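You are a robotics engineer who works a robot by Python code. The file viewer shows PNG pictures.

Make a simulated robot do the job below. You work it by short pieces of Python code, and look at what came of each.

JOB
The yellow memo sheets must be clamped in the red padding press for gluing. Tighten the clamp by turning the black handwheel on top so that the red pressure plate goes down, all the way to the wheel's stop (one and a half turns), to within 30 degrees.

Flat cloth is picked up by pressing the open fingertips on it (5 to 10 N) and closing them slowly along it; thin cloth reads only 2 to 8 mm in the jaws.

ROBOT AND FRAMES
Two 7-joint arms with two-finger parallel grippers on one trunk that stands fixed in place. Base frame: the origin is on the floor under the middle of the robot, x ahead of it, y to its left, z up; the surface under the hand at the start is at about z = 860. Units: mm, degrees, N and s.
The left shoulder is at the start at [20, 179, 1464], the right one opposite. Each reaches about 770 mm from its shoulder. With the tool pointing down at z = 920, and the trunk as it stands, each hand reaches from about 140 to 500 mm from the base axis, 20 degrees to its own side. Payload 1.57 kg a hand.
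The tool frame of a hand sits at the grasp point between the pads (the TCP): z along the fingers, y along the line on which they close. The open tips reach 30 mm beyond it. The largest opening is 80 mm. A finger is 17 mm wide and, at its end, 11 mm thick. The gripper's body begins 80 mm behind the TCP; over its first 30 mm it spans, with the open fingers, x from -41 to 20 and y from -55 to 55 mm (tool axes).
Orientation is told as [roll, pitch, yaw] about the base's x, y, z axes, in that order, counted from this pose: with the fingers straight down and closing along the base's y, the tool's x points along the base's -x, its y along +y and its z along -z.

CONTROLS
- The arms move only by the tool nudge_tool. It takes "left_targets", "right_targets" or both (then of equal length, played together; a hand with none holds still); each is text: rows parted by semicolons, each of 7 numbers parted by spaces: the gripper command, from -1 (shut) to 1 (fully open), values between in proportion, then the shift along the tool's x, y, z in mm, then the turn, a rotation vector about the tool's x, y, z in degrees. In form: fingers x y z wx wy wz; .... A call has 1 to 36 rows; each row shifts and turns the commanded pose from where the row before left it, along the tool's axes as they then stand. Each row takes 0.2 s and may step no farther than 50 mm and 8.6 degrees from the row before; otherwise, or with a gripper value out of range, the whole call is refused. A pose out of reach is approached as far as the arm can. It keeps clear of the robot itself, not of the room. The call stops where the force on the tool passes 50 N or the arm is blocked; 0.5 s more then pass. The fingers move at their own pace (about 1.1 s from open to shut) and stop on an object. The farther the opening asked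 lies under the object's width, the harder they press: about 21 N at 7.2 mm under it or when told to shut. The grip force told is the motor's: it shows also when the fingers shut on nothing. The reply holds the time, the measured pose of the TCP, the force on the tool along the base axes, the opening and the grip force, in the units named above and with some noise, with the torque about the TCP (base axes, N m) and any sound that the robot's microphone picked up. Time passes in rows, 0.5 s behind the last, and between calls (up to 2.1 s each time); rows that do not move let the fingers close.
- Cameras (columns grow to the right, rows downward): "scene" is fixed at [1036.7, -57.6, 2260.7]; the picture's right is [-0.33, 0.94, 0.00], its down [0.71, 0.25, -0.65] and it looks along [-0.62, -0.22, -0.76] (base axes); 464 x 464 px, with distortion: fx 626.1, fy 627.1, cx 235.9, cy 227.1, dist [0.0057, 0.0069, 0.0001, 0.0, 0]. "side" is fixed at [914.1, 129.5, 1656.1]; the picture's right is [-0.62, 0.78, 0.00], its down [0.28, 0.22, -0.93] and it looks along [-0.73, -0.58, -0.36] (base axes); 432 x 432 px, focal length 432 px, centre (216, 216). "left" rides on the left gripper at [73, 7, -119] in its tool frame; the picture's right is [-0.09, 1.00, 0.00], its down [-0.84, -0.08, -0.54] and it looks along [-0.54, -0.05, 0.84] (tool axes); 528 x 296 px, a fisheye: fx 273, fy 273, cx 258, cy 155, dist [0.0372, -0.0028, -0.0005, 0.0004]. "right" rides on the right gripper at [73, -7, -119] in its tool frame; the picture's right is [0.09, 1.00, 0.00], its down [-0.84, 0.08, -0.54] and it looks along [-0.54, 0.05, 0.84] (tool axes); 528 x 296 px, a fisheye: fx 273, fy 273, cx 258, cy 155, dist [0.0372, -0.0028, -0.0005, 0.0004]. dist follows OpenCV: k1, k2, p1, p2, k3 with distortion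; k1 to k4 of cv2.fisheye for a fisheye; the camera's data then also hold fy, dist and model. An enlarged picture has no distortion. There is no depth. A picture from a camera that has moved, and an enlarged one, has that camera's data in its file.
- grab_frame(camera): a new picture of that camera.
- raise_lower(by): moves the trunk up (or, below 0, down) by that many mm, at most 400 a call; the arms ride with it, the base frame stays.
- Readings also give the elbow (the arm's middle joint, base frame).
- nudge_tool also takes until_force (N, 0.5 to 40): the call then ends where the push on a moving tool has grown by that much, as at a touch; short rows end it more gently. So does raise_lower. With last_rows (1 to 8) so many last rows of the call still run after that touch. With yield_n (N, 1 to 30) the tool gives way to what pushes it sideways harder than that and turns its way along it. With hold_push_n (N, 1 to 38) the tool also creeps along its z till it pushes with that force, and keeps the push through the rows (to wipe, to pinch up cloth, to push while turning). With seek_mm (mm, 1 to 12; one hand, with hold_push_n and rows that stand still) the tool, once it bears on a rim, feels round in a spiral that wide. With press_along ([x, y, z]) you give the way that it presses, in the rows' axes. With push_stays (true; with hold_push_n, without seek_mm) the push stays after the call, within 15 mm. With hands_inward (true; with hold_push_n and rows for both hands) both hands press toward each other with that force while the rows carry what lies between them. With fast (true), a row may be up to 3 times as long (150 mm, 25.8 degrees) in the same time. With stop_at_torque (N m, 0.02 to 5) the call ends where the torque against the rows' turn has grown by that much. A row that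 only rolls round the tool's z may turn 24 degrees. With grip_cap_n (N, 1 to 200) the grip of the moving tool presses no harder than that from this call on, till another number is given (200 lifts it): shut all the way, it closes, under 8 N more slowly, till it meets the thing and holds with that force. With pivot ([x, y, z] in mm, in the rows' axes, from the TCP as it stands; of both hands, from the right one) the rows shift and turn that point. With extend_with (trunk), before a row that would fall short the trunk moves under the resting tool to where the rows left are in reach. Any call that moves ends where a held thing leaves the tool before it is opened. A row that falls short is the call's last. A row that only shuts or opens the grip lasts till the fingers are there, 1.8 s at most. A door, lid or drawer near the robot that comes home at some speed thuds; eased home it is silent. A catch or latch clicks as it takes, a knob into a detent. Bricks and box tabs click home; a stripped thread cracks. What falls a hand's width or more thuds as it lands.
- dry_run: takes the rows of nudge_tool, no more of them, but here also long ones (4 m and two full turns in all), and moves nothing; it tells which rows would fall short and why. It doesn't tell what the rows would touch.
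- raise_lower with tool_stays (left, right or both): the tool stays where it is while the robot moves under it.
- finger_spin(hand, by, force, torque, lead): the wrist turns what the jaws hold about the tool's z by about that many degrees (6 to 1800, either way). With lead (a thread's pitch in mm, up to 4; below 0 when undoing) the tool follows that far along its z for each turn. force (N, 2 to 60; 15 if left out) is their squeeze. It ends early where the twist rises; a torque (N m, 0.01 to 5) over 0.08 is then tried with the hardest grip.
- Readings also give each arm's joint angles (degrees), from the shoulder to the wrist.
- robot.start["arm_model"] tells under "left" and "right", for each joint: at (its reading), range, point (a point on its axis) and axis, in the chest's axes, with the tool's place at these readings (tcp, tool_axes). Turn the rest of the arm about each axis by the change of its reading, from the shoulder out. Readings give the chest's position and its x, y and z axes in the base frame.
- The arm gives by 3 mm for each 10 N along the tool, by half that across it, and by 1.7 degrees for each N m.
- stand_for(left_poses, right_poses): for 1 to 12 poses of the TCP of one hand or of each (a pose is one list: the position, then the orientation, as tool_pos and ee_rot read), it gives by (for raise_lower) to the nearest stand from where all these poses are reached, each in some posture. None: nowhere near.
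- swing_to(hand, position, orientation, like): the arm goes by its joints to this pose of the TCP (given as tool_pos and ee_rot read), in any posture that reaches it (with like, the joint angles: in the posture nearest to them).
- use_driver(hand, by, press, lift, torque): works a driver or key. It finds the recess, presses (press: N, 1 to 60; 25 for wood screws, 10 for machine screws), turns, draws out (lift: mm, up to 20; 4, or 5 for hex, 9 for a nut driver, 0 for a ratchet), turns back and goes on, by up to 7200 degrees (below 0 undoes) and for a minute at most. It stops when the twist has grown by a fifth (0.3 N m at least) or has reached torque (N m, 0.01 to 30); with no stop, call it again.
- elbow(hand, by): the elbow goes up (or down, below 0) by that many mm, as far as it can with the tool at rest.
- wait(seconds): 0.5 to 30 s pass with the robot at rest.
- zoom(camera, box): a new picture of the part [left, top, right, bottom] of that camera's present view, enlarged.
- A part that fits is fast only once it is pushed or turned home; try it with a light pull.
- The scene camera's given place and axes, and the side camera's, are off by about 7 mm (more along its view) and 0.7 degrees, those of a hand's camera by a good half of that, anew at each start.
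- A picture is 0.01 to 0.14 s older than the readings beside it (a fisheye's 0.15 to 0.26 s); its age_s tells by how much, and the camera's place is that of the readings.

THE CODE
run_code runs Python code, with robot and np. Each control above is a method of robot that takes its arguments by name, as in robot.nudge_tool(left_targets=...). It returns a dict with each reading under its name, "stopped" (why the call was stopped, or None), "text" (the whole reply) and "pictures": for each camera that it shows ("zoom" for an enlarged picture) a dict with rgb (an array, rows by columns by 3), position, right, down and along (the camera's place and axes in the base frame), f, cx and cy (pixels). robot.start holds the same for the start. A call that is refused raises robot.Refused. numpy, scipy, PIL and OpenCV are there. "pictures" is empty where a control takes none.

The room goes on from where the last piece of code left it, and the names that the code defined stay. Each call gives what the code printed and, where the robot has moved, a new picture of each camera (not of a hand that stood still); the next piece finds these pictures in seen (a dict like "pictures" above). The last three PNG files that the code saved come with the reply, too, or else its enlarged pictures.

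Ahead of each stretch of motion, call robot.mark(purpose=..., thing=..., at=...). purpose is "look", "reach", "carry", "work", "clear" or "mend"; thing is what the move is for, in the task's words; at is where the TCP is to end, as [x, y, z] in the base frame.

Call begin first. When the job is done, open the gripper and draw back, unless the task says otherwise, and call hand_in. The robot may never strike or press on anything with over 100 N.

Request:
begin()

```text
The code runs in /workdir/runs/start0.
time: 0.0
left_tool_pos: [338.0, -30.1, 1470.7]
left_ee_rot: [0.0, 0.1, 0.1]
left_wrist_force: [-0.1, 0.5, 0.0]
left_ft_torque: [0.01, -0.01, -0.01]
left_gripper_width: 80.2
left_gripper_force: 0.1
left_joint angles: [124.5, 14.2, -90.2, 89.5, 123.5, -98.0, 77.7]
left_elbow: [257.5, 222.4, 1627.1]
right_tool_pos: [129.3, -508.0, 1483.8]
right_ee_rot: [0.1, 0.0, 0.0]
right_wrist_force: [0.6, 0.2, 0.8]
right_ft_torque: [0.01, -0.02, 0.01]
right_gripper_width: 79.6
right_gripper_force: 0.0
right_joint angles: [128.4, 11.5, 68.1, 96.5, 51.1, 96.2, 62.3]
right_elbow: [230.2, -263.9, 1647.3]
trunk travel left (down, up): [-518.0, 52.0]
chest position: [-0.4, 0.1, 1464.5]
chest axes: [[1.0, 0.0, 0.0], [0.0, 1.0, 0.0], [0.0, 0.0, 1.0]]
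at 0 s; pictures: scene, right, left, side
```

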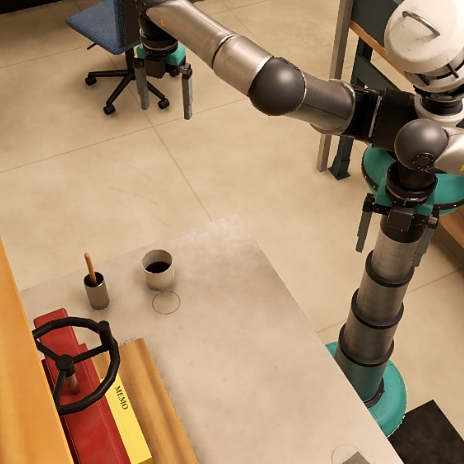

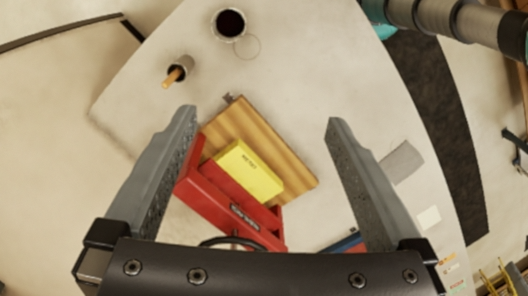

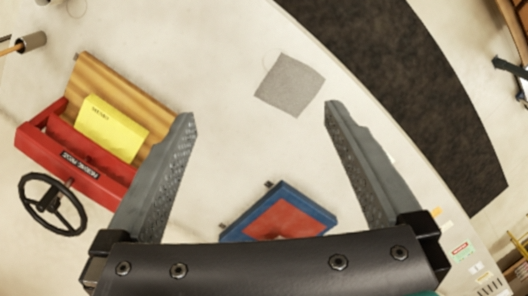

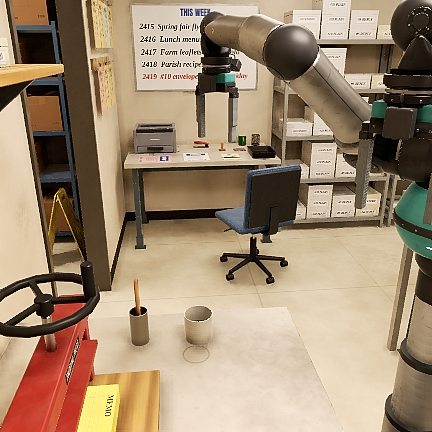

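```python
from PIL import Image
import json
print(robot.start.keys())
print(robot.start['arm_model'])
for k,p in robot.start['pictures'].items():
    print(k,{a:b for a,b in p.items() if a!='rgb'})
def save(p,name,scale=1):
    im=Image.fromarray(np.asarray(p['rgb']).astype(np.uint8))
    if scale!=1: im=im.resize((int(im.width*scale),int(im.height*scale)),Image.LANCZOS)
    im.save(name)
z1=robot.zoom(camera='scene',box=[0,290,150,440])['pictures']['zoom']
z2=robot.zoom(camera='side',box=[0,240,130,370])['pictures']['zoom']
z3=robot.zoom(camera='left',box=[0,130,130,260])['pictures']['zoom']
for z in (z1,z2,z3): print(z['rgb'].shape,{a:b for a,b in z.items() if a!='rgb'})
save(z1,'z1.png',2);save(z2,'z2.png',2);save(z3,'z3.png',2)
```

```text
dict_keys(['stopped', 'text', 'time', 'left_tool_pos', 'left_ee_rot', 'left_wrist_force', 'left_ft_torque', 'left_gripper_width', 'left_gripper_force', 'left_joint angles', 'left_elbow', 'right_tool_pos', 'right_ee_rot', 'right_wrist_force', 'right_ft_torque', 'right_gripper_width', 'right_gripper_force', 'right_joint angles', 'right_elbow', 'trunk travel left (down, up)', 'chest position', 'chest axes', 'pictures', 'arm_model'])
{'left': {'at': [124.48, 14.16, -90.25, 89.51, 123.55, -97.97, 77.74], 'range': [[-66.0, 170.0], [-23.0, 147.0], [-147.0, 147.0], [2.0, 144.0], [-164.0, 164.0], [-115.0, 115.0], [-172.0, 172.0]], 'point': [[20.0, 113.2, 0.0], [20.0, 179.2, 0.0], [89.8, 200.6, 48.0], [258.5, 223.0, 163.7], [299.3, 147.0, 191.2], [337.8, -29.9, 216.7], [337.9, -29.9, 161.7]], 'axis': [[0.0, -1.0, 0.0], [-0.5661, 0.0, 0.8243], [-0.7993, -0.2447, -0.5489], [0.5652, 0.0042, -0.8249], [-0.211, 0.9675, -0.1397], [-0.977, -0.2132, -0.0007], [-0.0009, 0.0009, 1.0]], 'slides': [False, False, False, False, False, False, False], 'tcp':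 [338.0, -30.1, 6.7], 'tool_axes': [[-1.0, -0.0009, -0.0009], [-0.0009, 1.0, -0.0009], [0.0009, -0.0009, -1.0]]}, 'right': {'at': [128.38, 11.52, 68.08, 96.46, 51.1, 96.18, 62.34], 'range': [[-66.0, 170.0], [-23.0, 147.0], [-147.0, 147.0], [2.0, 144.0], [-164.0, 164.0], [-115.0, 115.0], [-172.0, 172.0]], 'point': [[20.0, -113.2, 0.0], [20.0, -179.2, 0.0], [87.1, -196.7, 53.1], [233.0, -263.1, 182.2], [213.7, -347.4, 209.1], [129.5, -508.4, 228.9], [129.5, -508.4, 173.9]], 'axis': [[0.0, -1.0, 0.0], [0.6209, 0.0, -0.7839], [0.7681, -0.1998, 0.6084], [0.5175, -0.3658, -0.7736], [-0.4611, -0.8808, 0.108], [0.886, -0.4638, 0.0002], [0.0, -0.0004, -1.0]], 'slides': [False, False, False, False, False, False, False], 'tcp': [129.5, -508.5, 18.9], 'tool_axes': [[-1.0, -0.0005, 0.0], [-0.0005, 1.0, -0.0004], [0.0, -0.0004, -1.0]]}}
scene {'position': array([1036.7,  -57.6, 2260.7]), 'right': array([-0.3331,  0.9429,  0.    ]), 'down': array([ 0.714 ,  0.2523, -0.6531]), 'along': array([-0.6158, -0.2176, -0.7572]), 'f': 626.1, 'cx': 235.9, 'cy': 227.1, 'fy': 627.1, 'dist': array([0.0057, 0.0069, 0.0001, 0.    , 0.    ]), 'model': 'radial', 'age_s': 0.028}
right {'position': array([  56.5, -514.5, 1602.3]), 'right': array([-9.160e-02,  9.958e-01,  3.000e-04]), 'down': array([0.8367, 0.0769, 0.5423]), 'along': array([ 0.54  ,  0.0499, -0.8402]), 'f': 273.0, 'cx': 258.0, 'cy': 155.0, 'fy': 273.0, 'dist': array([ 0.0372, -0.0028, -0.0005,  0.0004]), 'model': 'fisheye', 'age_s': 0.235}
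left {'position': array([ 263.5,  -23.5, 1590.7]), 'right': array([ 9.050e-02,  9.959e-01, -8.000e-04]), 'down': array([ 0.8372, -0.0756,  0.5416]), 'along': array([ 0.5394, -0.0497, -0.8407]), 'f': 273.0, 'cx': 258.0, 'cy': 155.0, 'fy': 273.0, 'dist': array([ 0.0372, -0.0028, -0.0005,  0.0004]), 'model': 'fisheye', 'age_s': 0.179}
side {'position': array([ 914.1,  129.5, 1656.1]), 'right': array([-0.624 ,  0.7815,  0.    ]), 'down': array([ 0.2811,  0.2245, -0.933 ]), 'along': array([-0.7291, -0.5822, -0.3598]), 'f': 432.1, 'cx': 216.0, 'cy': 216.0, 'age_s': 0.044}
(464, 464, 3) {'position': array([1036.7,  -57.6, 2260.7]), 'right': array([-0.3331,  0.9429,  0.    ]), 'down': array([ 0.714 ,  0.2523, -0.6531]), 'along': array([-0.6158, -0.2176, -0.7572]), 'f': 1938.7, 'cx': 729.7, 'cy': -193.9, 'age_s': 0.028}
(432, 432, 3) {'position': array([ 914.1,  129.5, 1656.1]), 'right': array([-0.624 ,  0.7815,  0.    ]), 'down': array([ 0.2811,  0.2245, -0.933 ]), 'along': array([-0.7291, -0.5822, -0.3598]), 'f': 1436.1, 'cx': 717.8, 'cy': -79.8, 'age_s': 0.044}
(528, 528, 3) {'position': array([ 263.5,  -23.5, 1590.7]), 'right': array([ 9.050e-02,  9.959e-01, -8.000e-04]), 'down': array([ 0.8372, -0.0756,  0.5416]), 'along': array([ 0.5394, -0.0497, -0.8407]), 'f': 586.8, 'cx': 823.1, 'cy': 133.6, 'age_s': 0.179}
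at 0 s; pictures: z1.png, z2.png, z3.png
```

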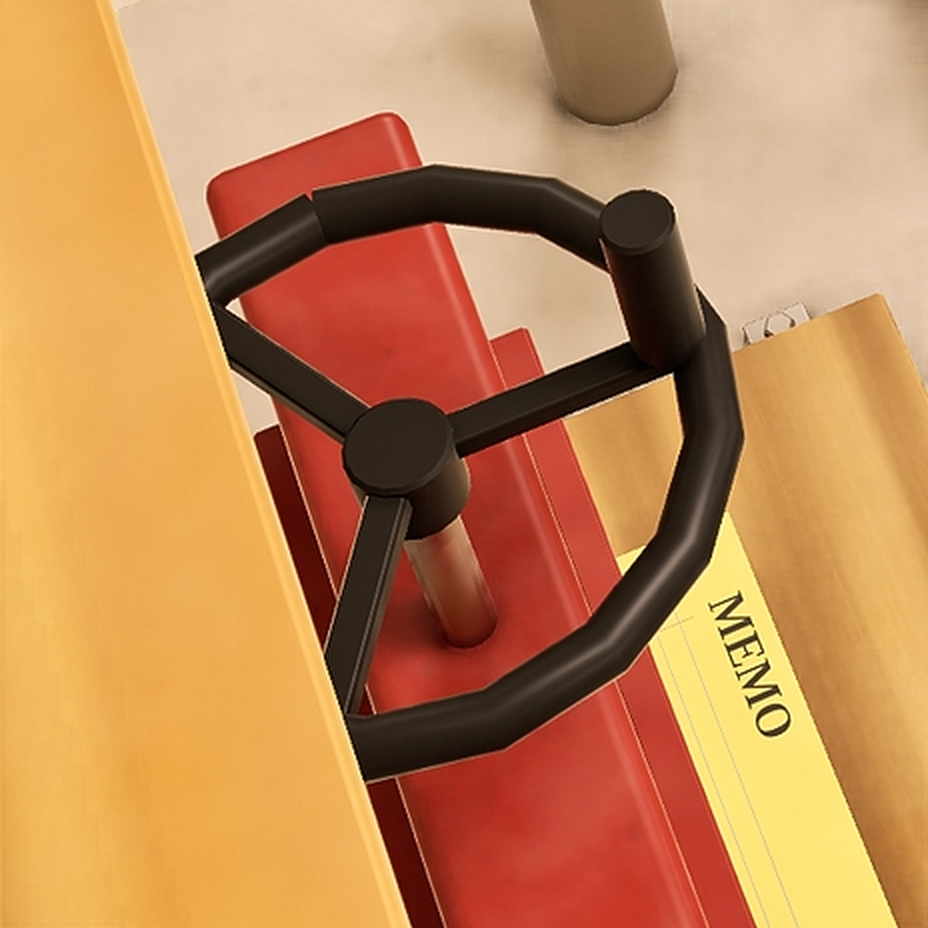

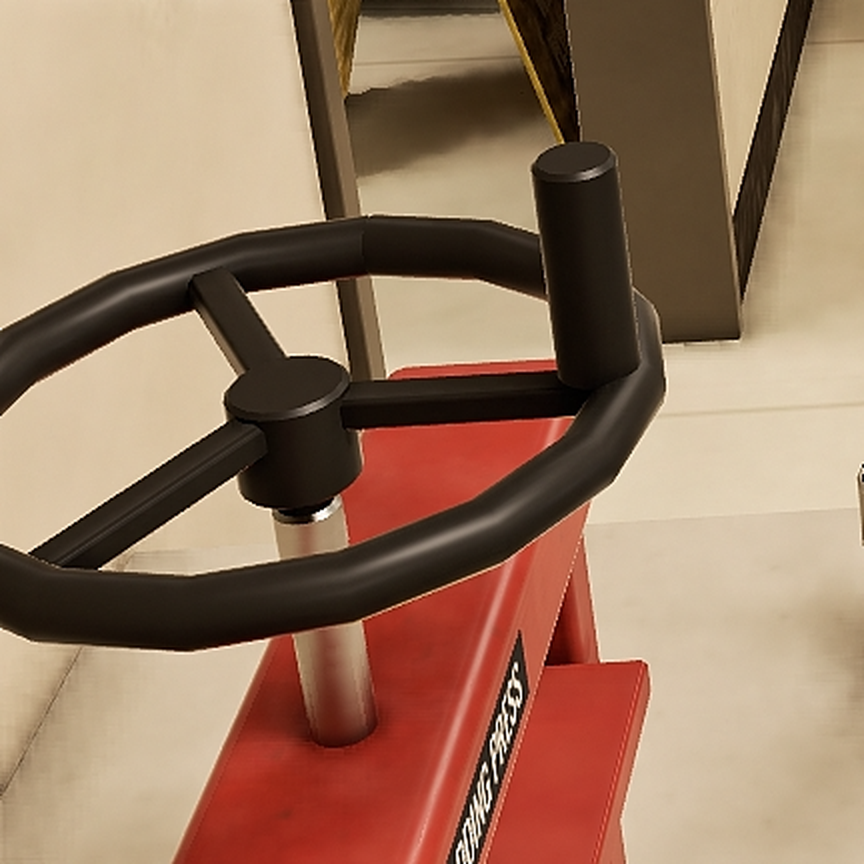

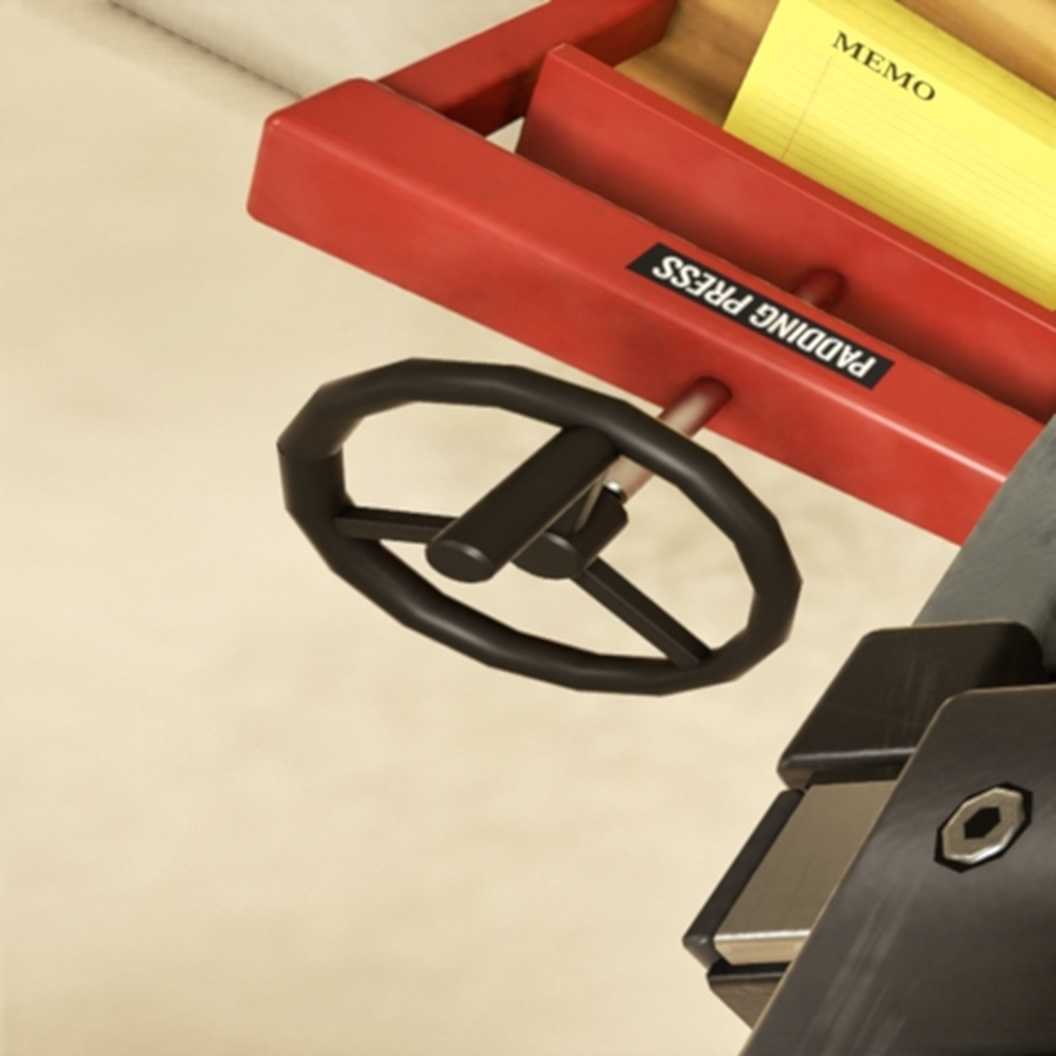

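```python
import cv2
def ray(p,u,v):
    if p.get('model')=='fisheye':
        K=np.array([[p['f'],0,p['cx']],[0,p['fy'],p['cy']],[0,0,1]])
        x,y=cv2.fisheye.undistortPoints(np.array([[[u,v]]],float),K,np.array(p['dist'],float))[0,0]
    elif p.get('model')=='radial':
        K=np.array([[p['f'],0,p['cx']],[0,p['fy'],p['cy']],[0,0,1]])
        x,y=cv2.undistortPoints(np.array([[[u,v]]],float),K,np.array(p['dist'],float))[0,0]
    else:
        x=(u-p['cx'])/p['f'];y=(v-p['cy'])/p['f']
    d=x*np.array(p['right'])+y*np.array(p['down'])+np.array(p['along'])
    return np.array(p['position'],float),d/np.linalg.norm(d)
def tri(rs):
    A=np.zeros((3,3));b=np.zeros(3)
    for o,d in rs:
        M=np.eye(3)-np.outer(d,d);A+=M;b+=M@o
    X=np.linalg.solve(A,b)
    return X.round(1),[round(float(np.linalg.norm(np.cross(X-o,d))),1) for o,d in rs]
def proj(p,X):
    d=np.array(X,float)-p['position']
    c=np.array([d@p['right'],d@p['down'],d@p['along']])
    if p.get('model')=='fisheye':
        K=np.array([[p['f'],0,p['cx']],[0,p['fy'],p['cy']],[0,0,1]])
        return cv2.fisheye.projectPoints(c.reshape(1,1,3),np.zeros(3),np.zeros(3),K,np.array(p['dist'],float))[0][0,0]
    return np.array([p['cx']+p['f']*c[0]/c[2],p['cy']+p['f']*c[1]/c[2]])
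def r2(p,u,v,s=2): return ray(p,u/s,v/s)
print('handle top',tri([r2(z1,637,219),r2(z2,574,160),r2(z3,461,561)]))
print('hub top',tri([r2(z1,398,445),r2(z2,287,385),r2(z3,548,555)]))
print('screw foot',tri([r2(z1,468,622),r2(z2,343,728),r2(z3,709,394)]))
z4=robot.zoom(camera='right',box=[170,170,300,270])['pictures']['zoom']
save(z4,'z4.png',2)
save(robot.start['pictures']['side'],'side.png',2.5)
save(robot.start['pictures']['scene'],'scene.png',2.5)
```

```text
handle top (array([ 538.5, -475.7, 1298.5]), [13.5, 14.0, 3.6])
hub top (array([ 597.9, -534.4, 1234.6]), [14.9, 15.6, 4.3])
screw foot (array([ 597.9, -536.4, 1122.4]), [15.6, 15.7, 1.2])
at 0 s; pictures: z4.png, side.png, scene.png
```

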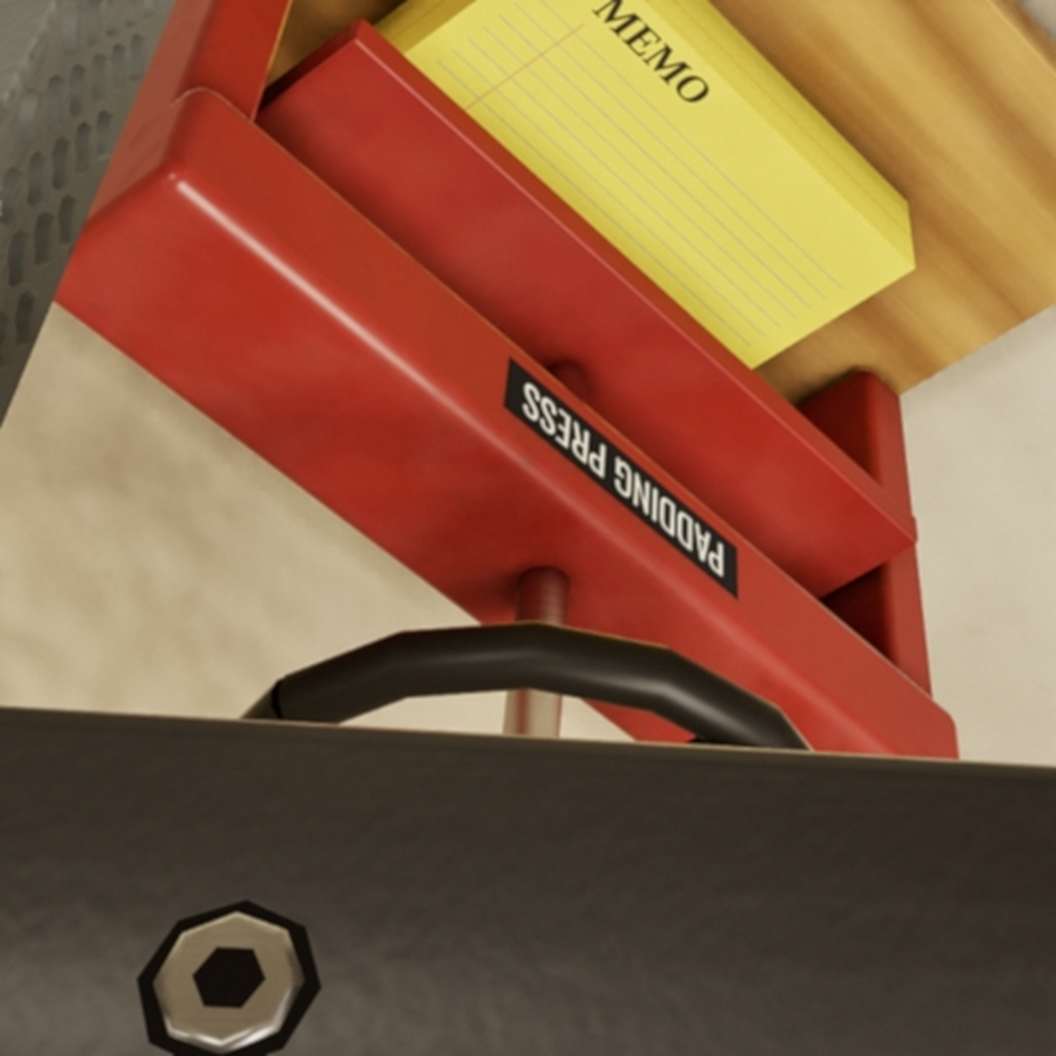

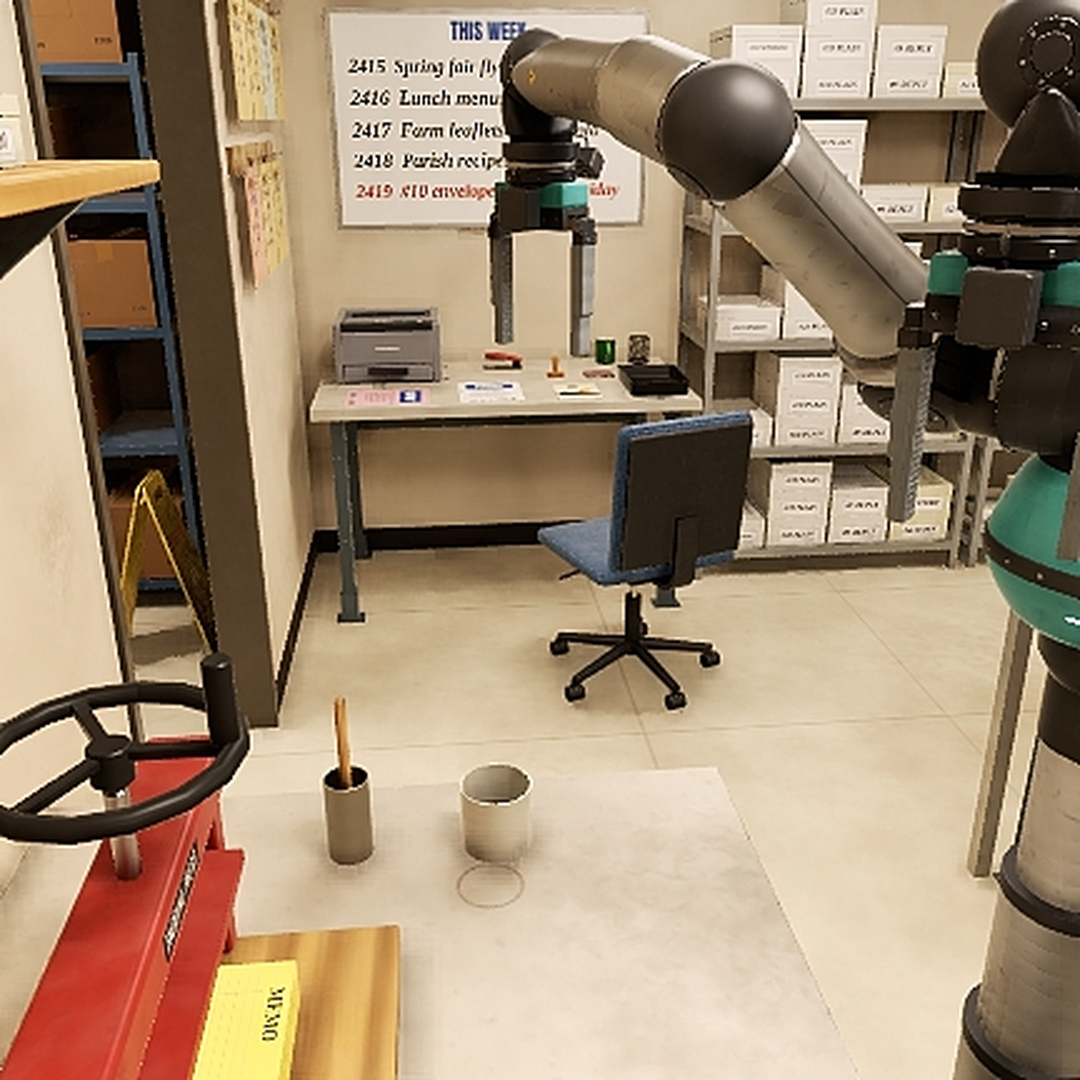

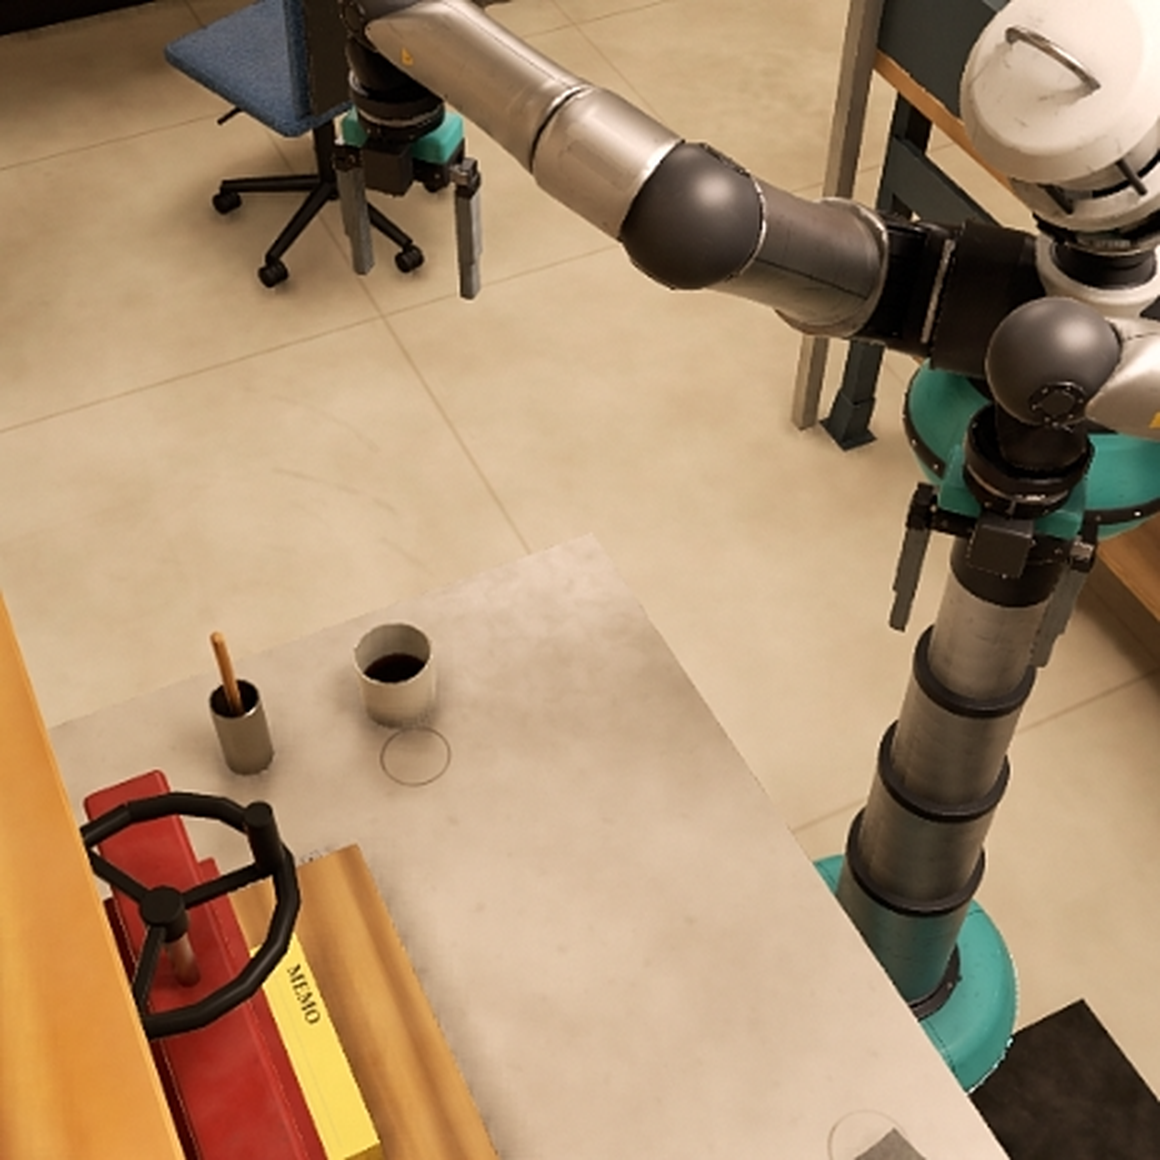

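```python
Z=lambda c,b: robot.zoom(camera=c,box=b)['pictures']['zoom']
a1=Z('scene',[60,200,260,400]);a2=Z('side',[70,212,290,432]);a3=Z('left',[0,0,200,200])
save(a1,'a1.png',2);save(a2,'a2.png',2);save(a3,'a3.png',2)
```

```text
at 0 s; pictures: a1.png, a2.png, a3.png
```

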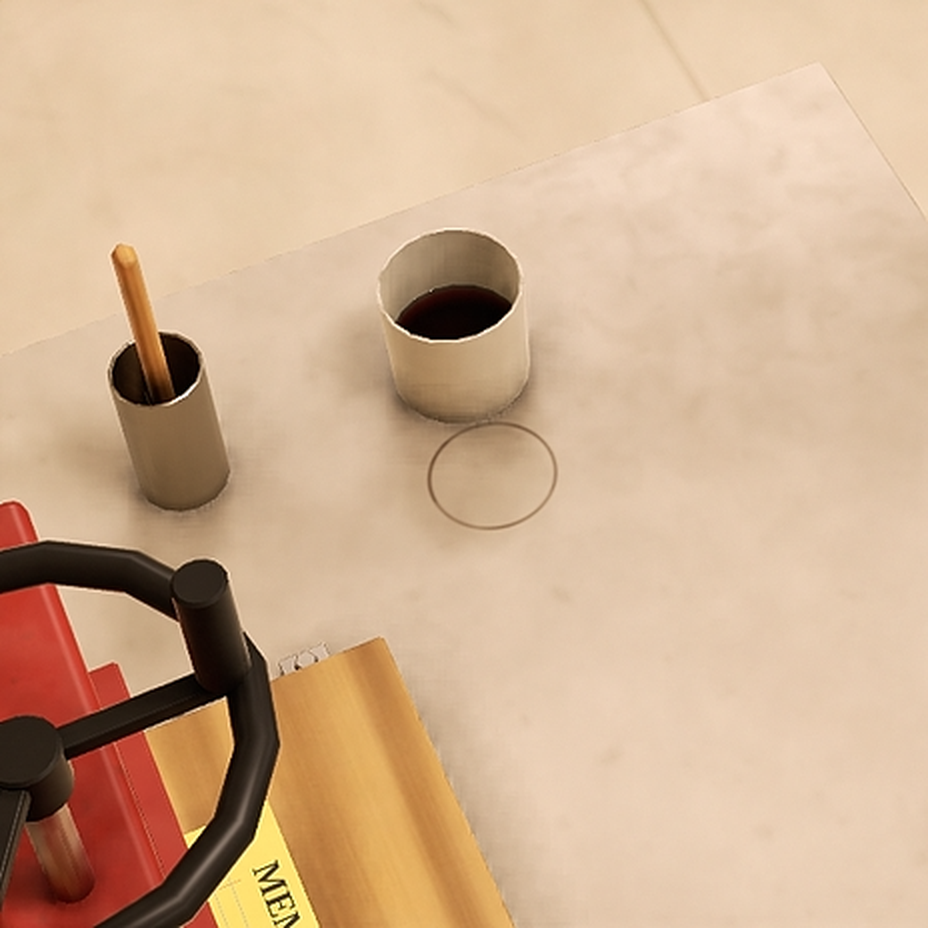

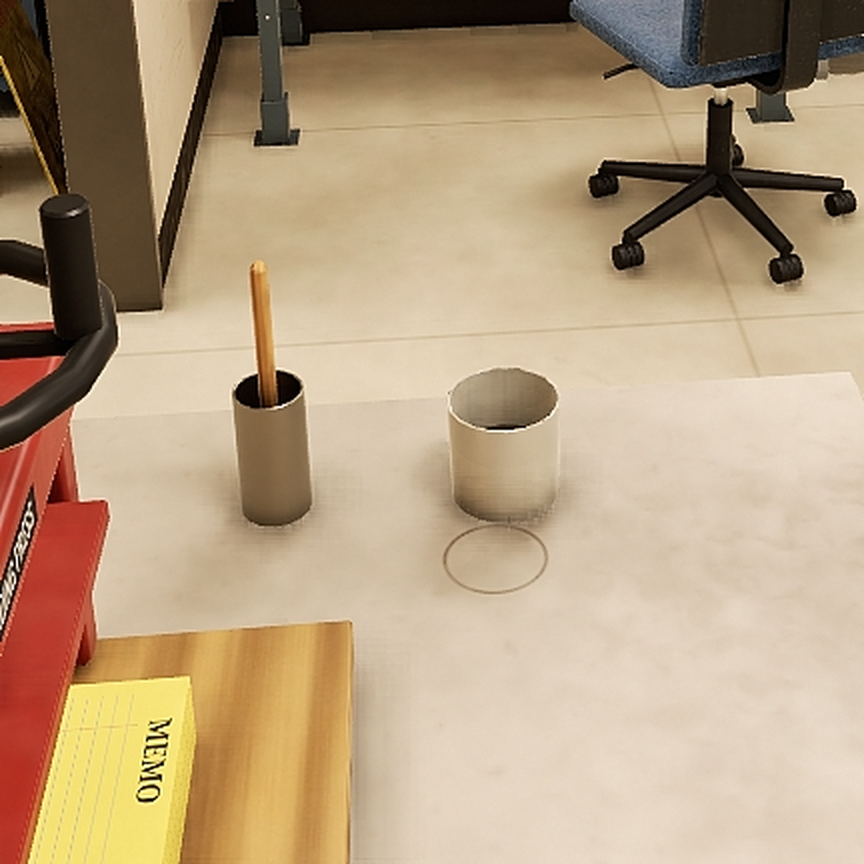

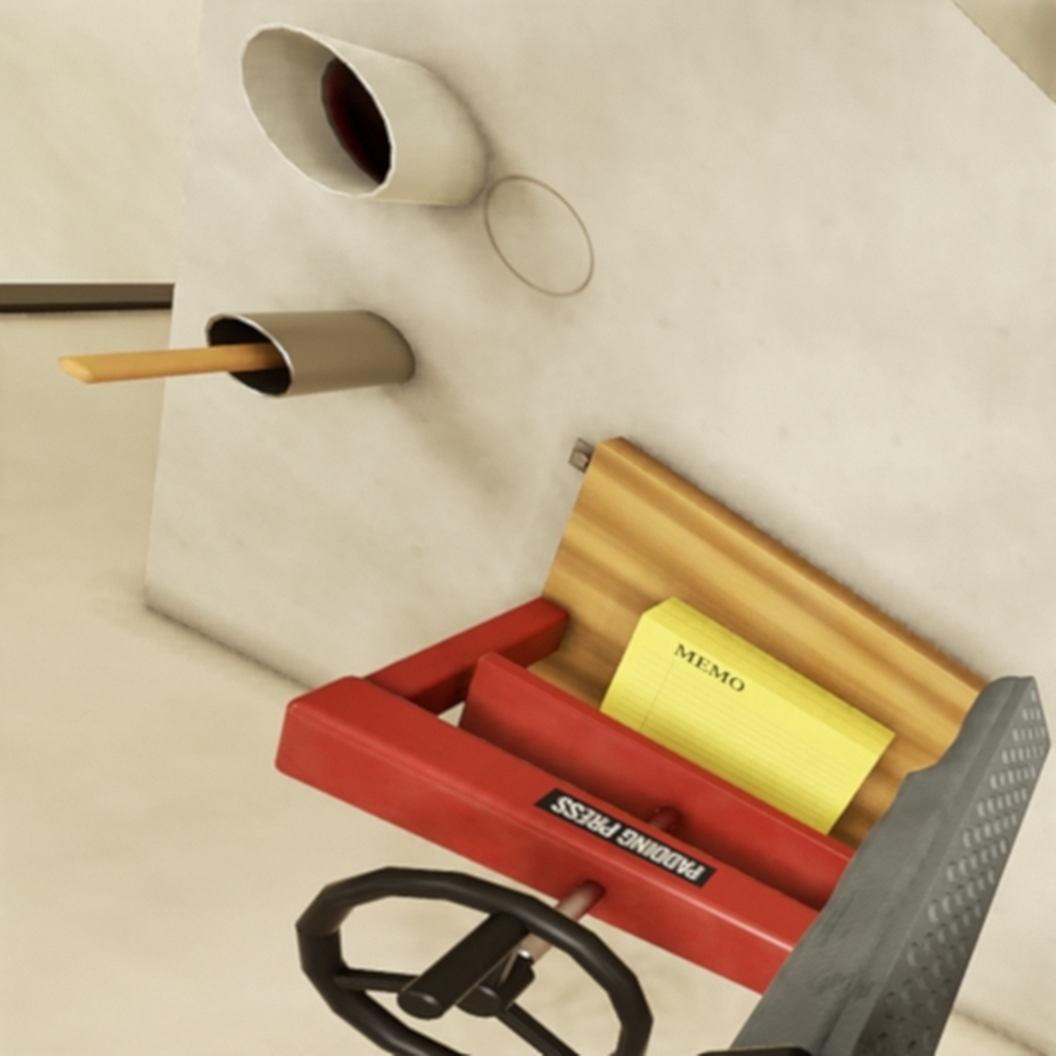

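```python
a4=Z('right',[130,0,350,220]);a5=Z('scene',[120,45,205,130]);a6=Z('side',[178,72,258,152])
save(a4,'a4.png',2);save(a5,'a5.png',2);save(a6,'a6.png',2)
```

```text
at 0 s; pictures: a4.png, a5.png, a6.png
```

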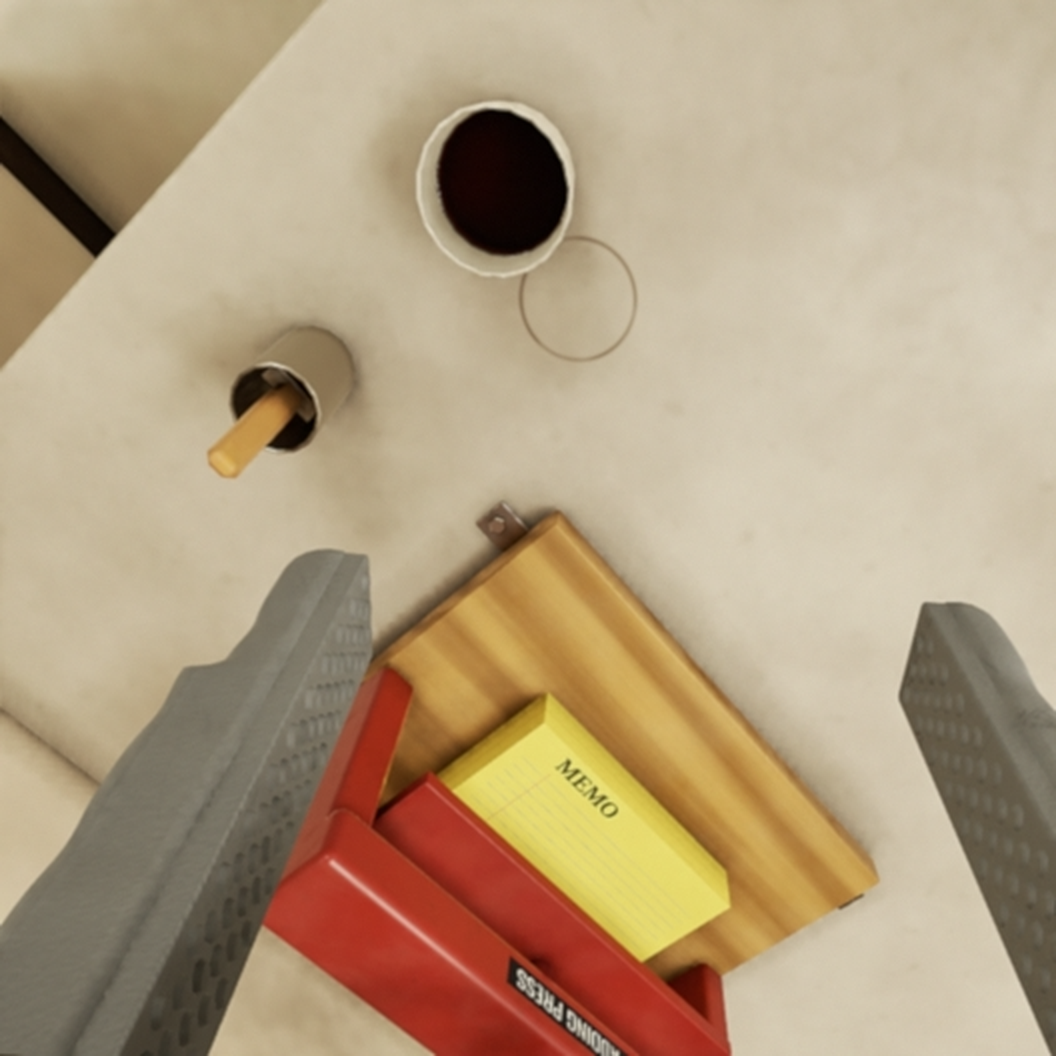

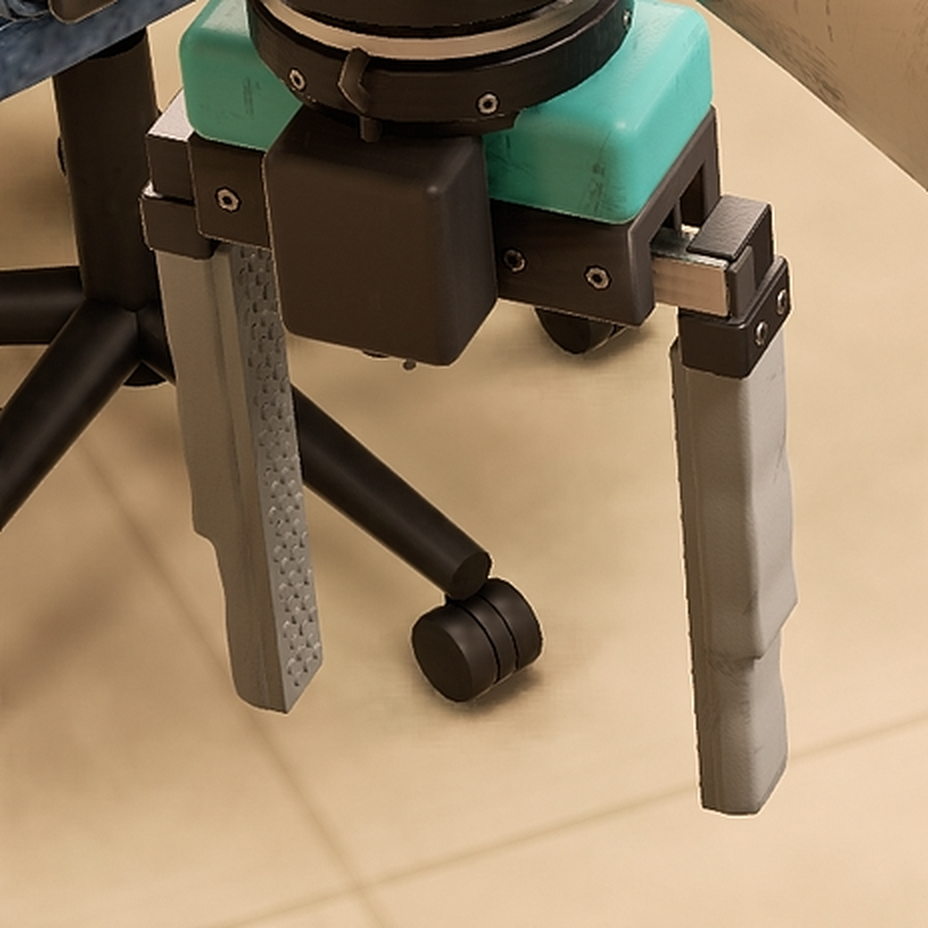

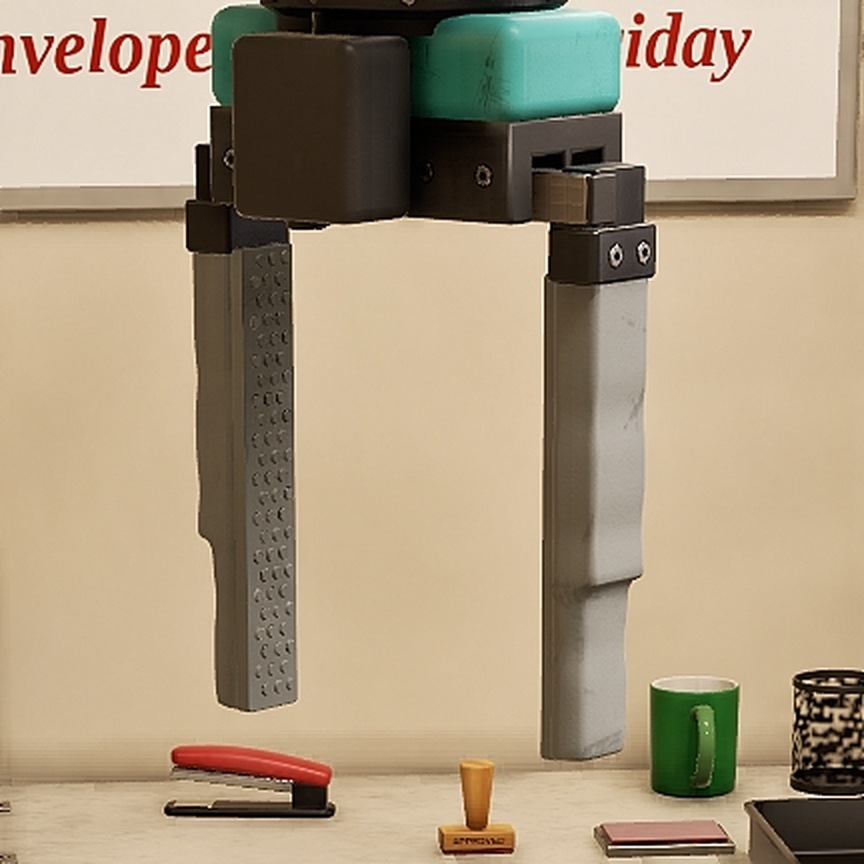

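```python
a7=Z('scene',[345,185,440,280]);a8=Z('side',[342,130,432,220]);a9=Z('side',[0,30,100,130])
save(a7,'a7.png',2);save(a8,'a8.png',2);save(a9,'a9.png',2)
```

```text
at 0 s; pictures: a7.png, a8.png, a9.png
```

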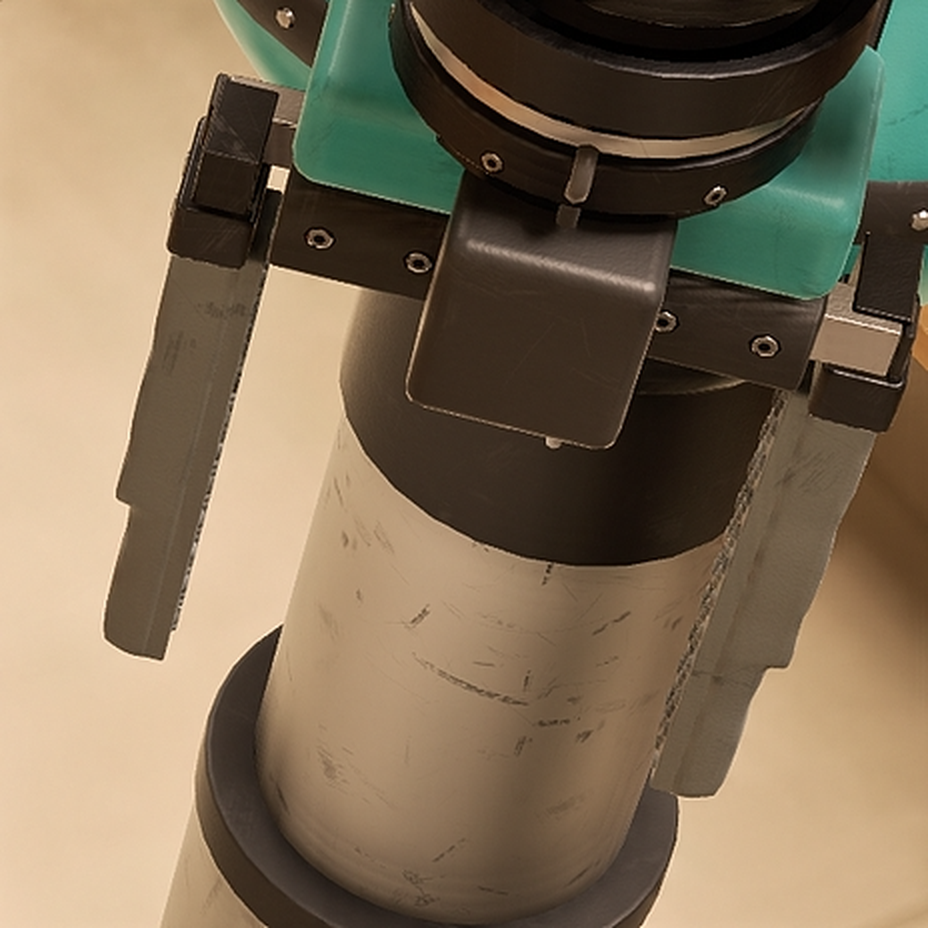

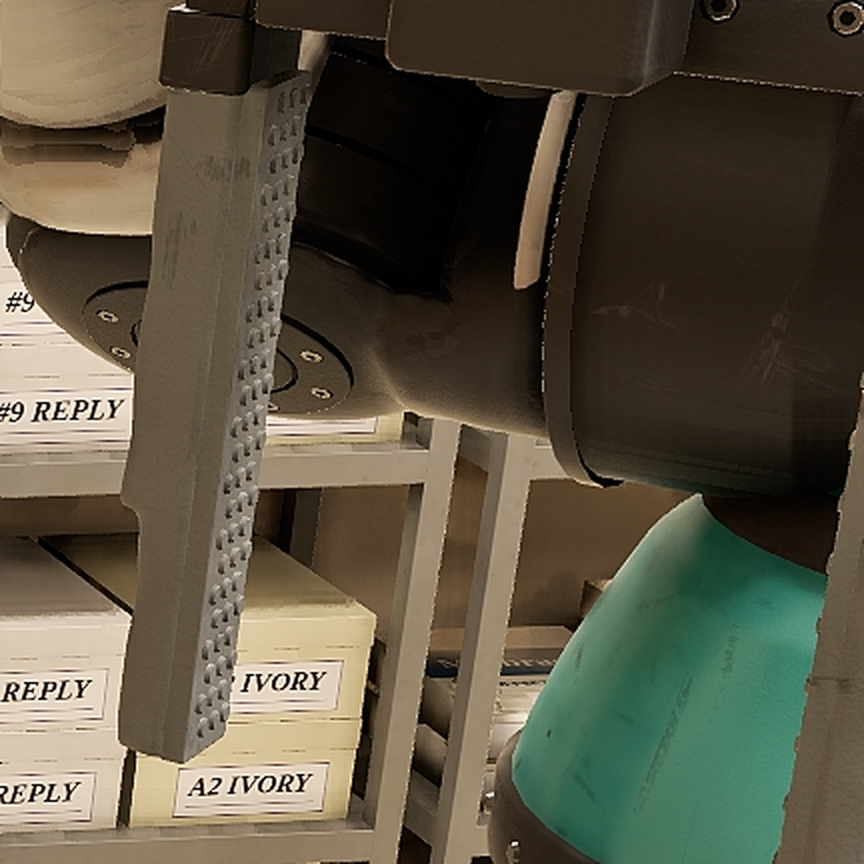

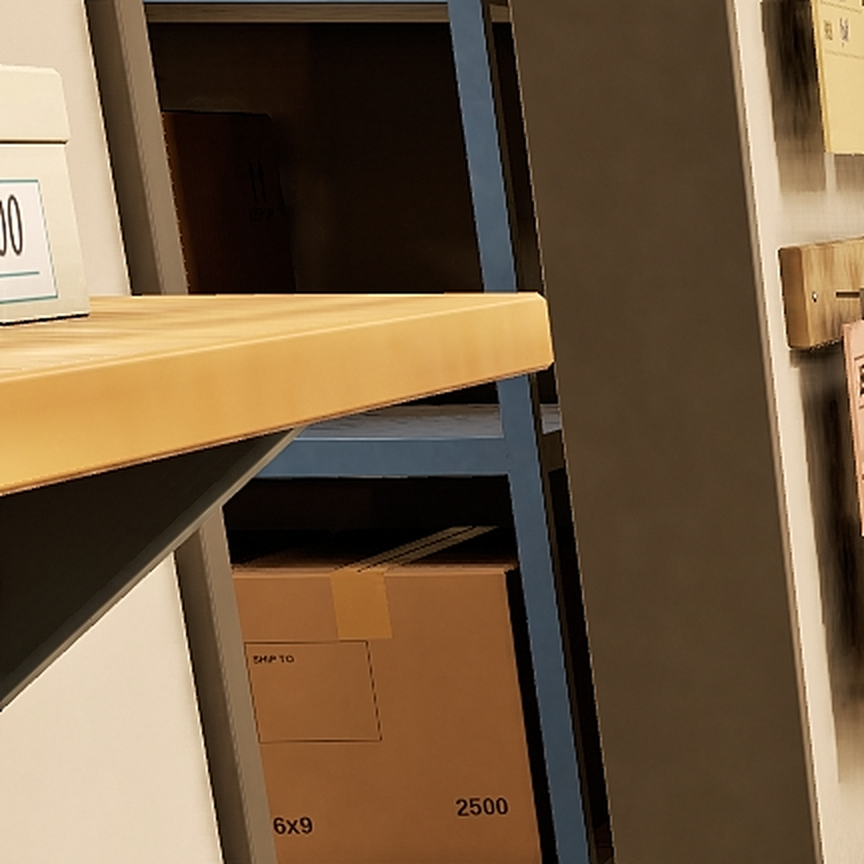

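```python
from scipy.optimize import least_squares
from scipy.spatial.transform import Rotation as Rot
cams=['scene','side','left','right']
pics={'z1':(z1,0),'z2':(z2,1),'z3':(z3,2),'z4':(z4,3),'a1':(a1,0),'a2':(a2,1),'a3':(a3,2),'a4':(a4,3),'a5':(a5,0),'a6':(a6,1),'a7':(a7,0),'a8':(a8,1),'a9':(a9,1)}
RT=np.array([129.4,-508.2,1483.6]);LT=np.array([338,-30.1,1470.9])
known=[(RT+[8.5,-40,-30],[('a5',288,713),('a6',249,712),('a4',372,650)]),
(RT+[-8.5,-40,-30],[('a5',323,662),('a6',297,703),('a4',368,556)]),
(RT+[8.5,40,-30],[('a5',703,808),('a6',541,755),('a4',899,697)]),
(RT+[-8.5,40,-30],[('a4',922,603)]),
(LT+[8.5,-40,-30],[('a7',165,660),('a8',185,763),('a3',1050,745)]),
(LT+[-8.5,-40,-30],[('a8',226,735),('a3',1032,677)]),
(LT+[8.5,40,-30],[('a7',655,790)])]
free={'handle':[('z1',637,219),('z2',574,160),('z3',461,561)],
'hub':[('z1',398,445),('z2',287,385),('z3',548,555)],
'foot':[('z1',469,622),('z2',344,730),('z3',709,394),('z4',543,588)],
'ring':[('a1',492.5,475.5),('a2',496,558),('a3',539,235),('a4',578,298)],
'mug':[('a1',450.5,285),('a2',503,399),('a3',318,111),('a4',495,188)],
'cup':[('a1',156,368),('a2',268,389),('a3',249,354),('a4',275,407)],
'brush':[('a1',123,249),('a2',258,263),('a3',73,368),('a4',222,463)],
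'plate':[('z1',526,329),('z2',645,661),('z3',563,46),('z4',358,34)],
'memo':[('a2',190,677),('a3',643,615),('a4',545,722)],
'tcorner':[('a1',820,62),('a2',851,372)],
'lab1':[('z3',626,267),('z4',503,406),('z2',520,628)],
'lab2':[('z3',873,390),('z4',738,600)],
'board':[('a1',382,638),('a2',350,622),('a3',600,445),('a4',556,521)],
}
names=list(free)
def cray(x,p,c,u,v,s=2):
    o,d=ray(p,(u+.5)/s-.5,(v+.5)/s-.5)
    return o+x[6*c:6*c+3],Rot.from_rotvec(np.radians(x[6*c+3:6*c+6])).apply(d)
def res(x):
    r=[]
    def add(X,obs,sig):
        for n,u,v in obs:
            p,c=pics[n];o,d=cray(x,p,c,u,v)
            r.extend(np.cross(X-o,d)/sig)
    for X,obs in known: add(X,obs,0.8)
    for i,n in enumerate(names): add(x[24+3*i:27+3*i],free[n],0.8)
    for c in range(4):
        r.extend(x[6*c:6*c+3]/(7 if c<2 else 3.5));r.extend(x[6*c+3:6*c+6]/(0.6 if c<2 else 0.35))
    P=lambda n:x[24+3*names.index(n):27+3*names.index(n)]
    r.append((P('ring')[2]-860)/5);r.append((P('ring')[2]-P('tcorner')[2])/1)
    r.extend((P('hub')-P('foot'))[:2]/1)
    return np.array(r)
x0=np.concatenate([np.zeros(24)]+[tri([r2(pics[n][0],u,v) for n,u,v in free[k]])[0] for k in names])
s=least_squares(res,x0);XB=s.x
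print(s.cost,len(s.fun),np.abs(s.fun).max());print(XB[:24].reshape(4,6).round(2))
cov=np.linalg.inv(s.jac.T@s.jac);sd=np.sqrt(np.diag(cov))
PT={n:XB[24+3*i:27+3*i] for i,n in enumerate(names)}
for i,n in enumerate(names): print(n,PT[n].round(1),sd[24+3*i:27+3*i].round(1))
print('R',np.linalg.norm((PT['handle']-PT['hub'])[:2]))
```

```text
54.47988539032788 208 4.289209285630733
[[-1.088e+01 -6.400e+00 -1.771e+01  2.300e-01  4.400e-01 -7.100e-01]
 [ 3.760e+00  8.100e-01 -3.310e+00 -1.500e-01 -2.100e-01  3.800e-01]
 [ 1.680e+00  4.000e-02  3.300e+00  1.000e-02 -4.100e-01  6.000e-02]
 [ 4.400e-01 -3.470e+00  1.250e+00  4.000e-02  3.000e-02  1.600e-01]]
handle [ 539.5 -467.9 1304.7] [0.9 1.2 1.4]
hub [ 598.1 -525.  1242.5] [1.  1.3 1.6]
foot [ 598.2 -525.7 1132.9] [1.2 1.3 1.7]
ring [ 191.3 -533.5  861.6] [1.8 1.6 1.9]
mug [ 127.  -580.1  940.7] [1.7 1.5 1.8]
cup [ 247.4 -699.2  962.8] [1.6 1.7 1.8]
brush [ 247.3 -698.7 1065.1] [1.3 1.4 1.5]
plate [ 450.3 -603.  1028. ] [1.4 1.4 1.7]
memo [ 454.5 -535.2  942.5] [1.6 1.5 1.9]
tcorner [-172.2 -458.5  861.4] [3.1 1.9 2.1]
lab1 [ 530.5 -543.3 1118.2] [1.2 1.3 1.6]
lab2 [ 614.9 -458.6 1118.2] [1.7 1.5 2.1]
board [ 327.8 -537.3  895.4] [1.7 1.5 1.9]
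R 81.83418947102193
at 0 s; pictures: none, as the robot has not moved
```

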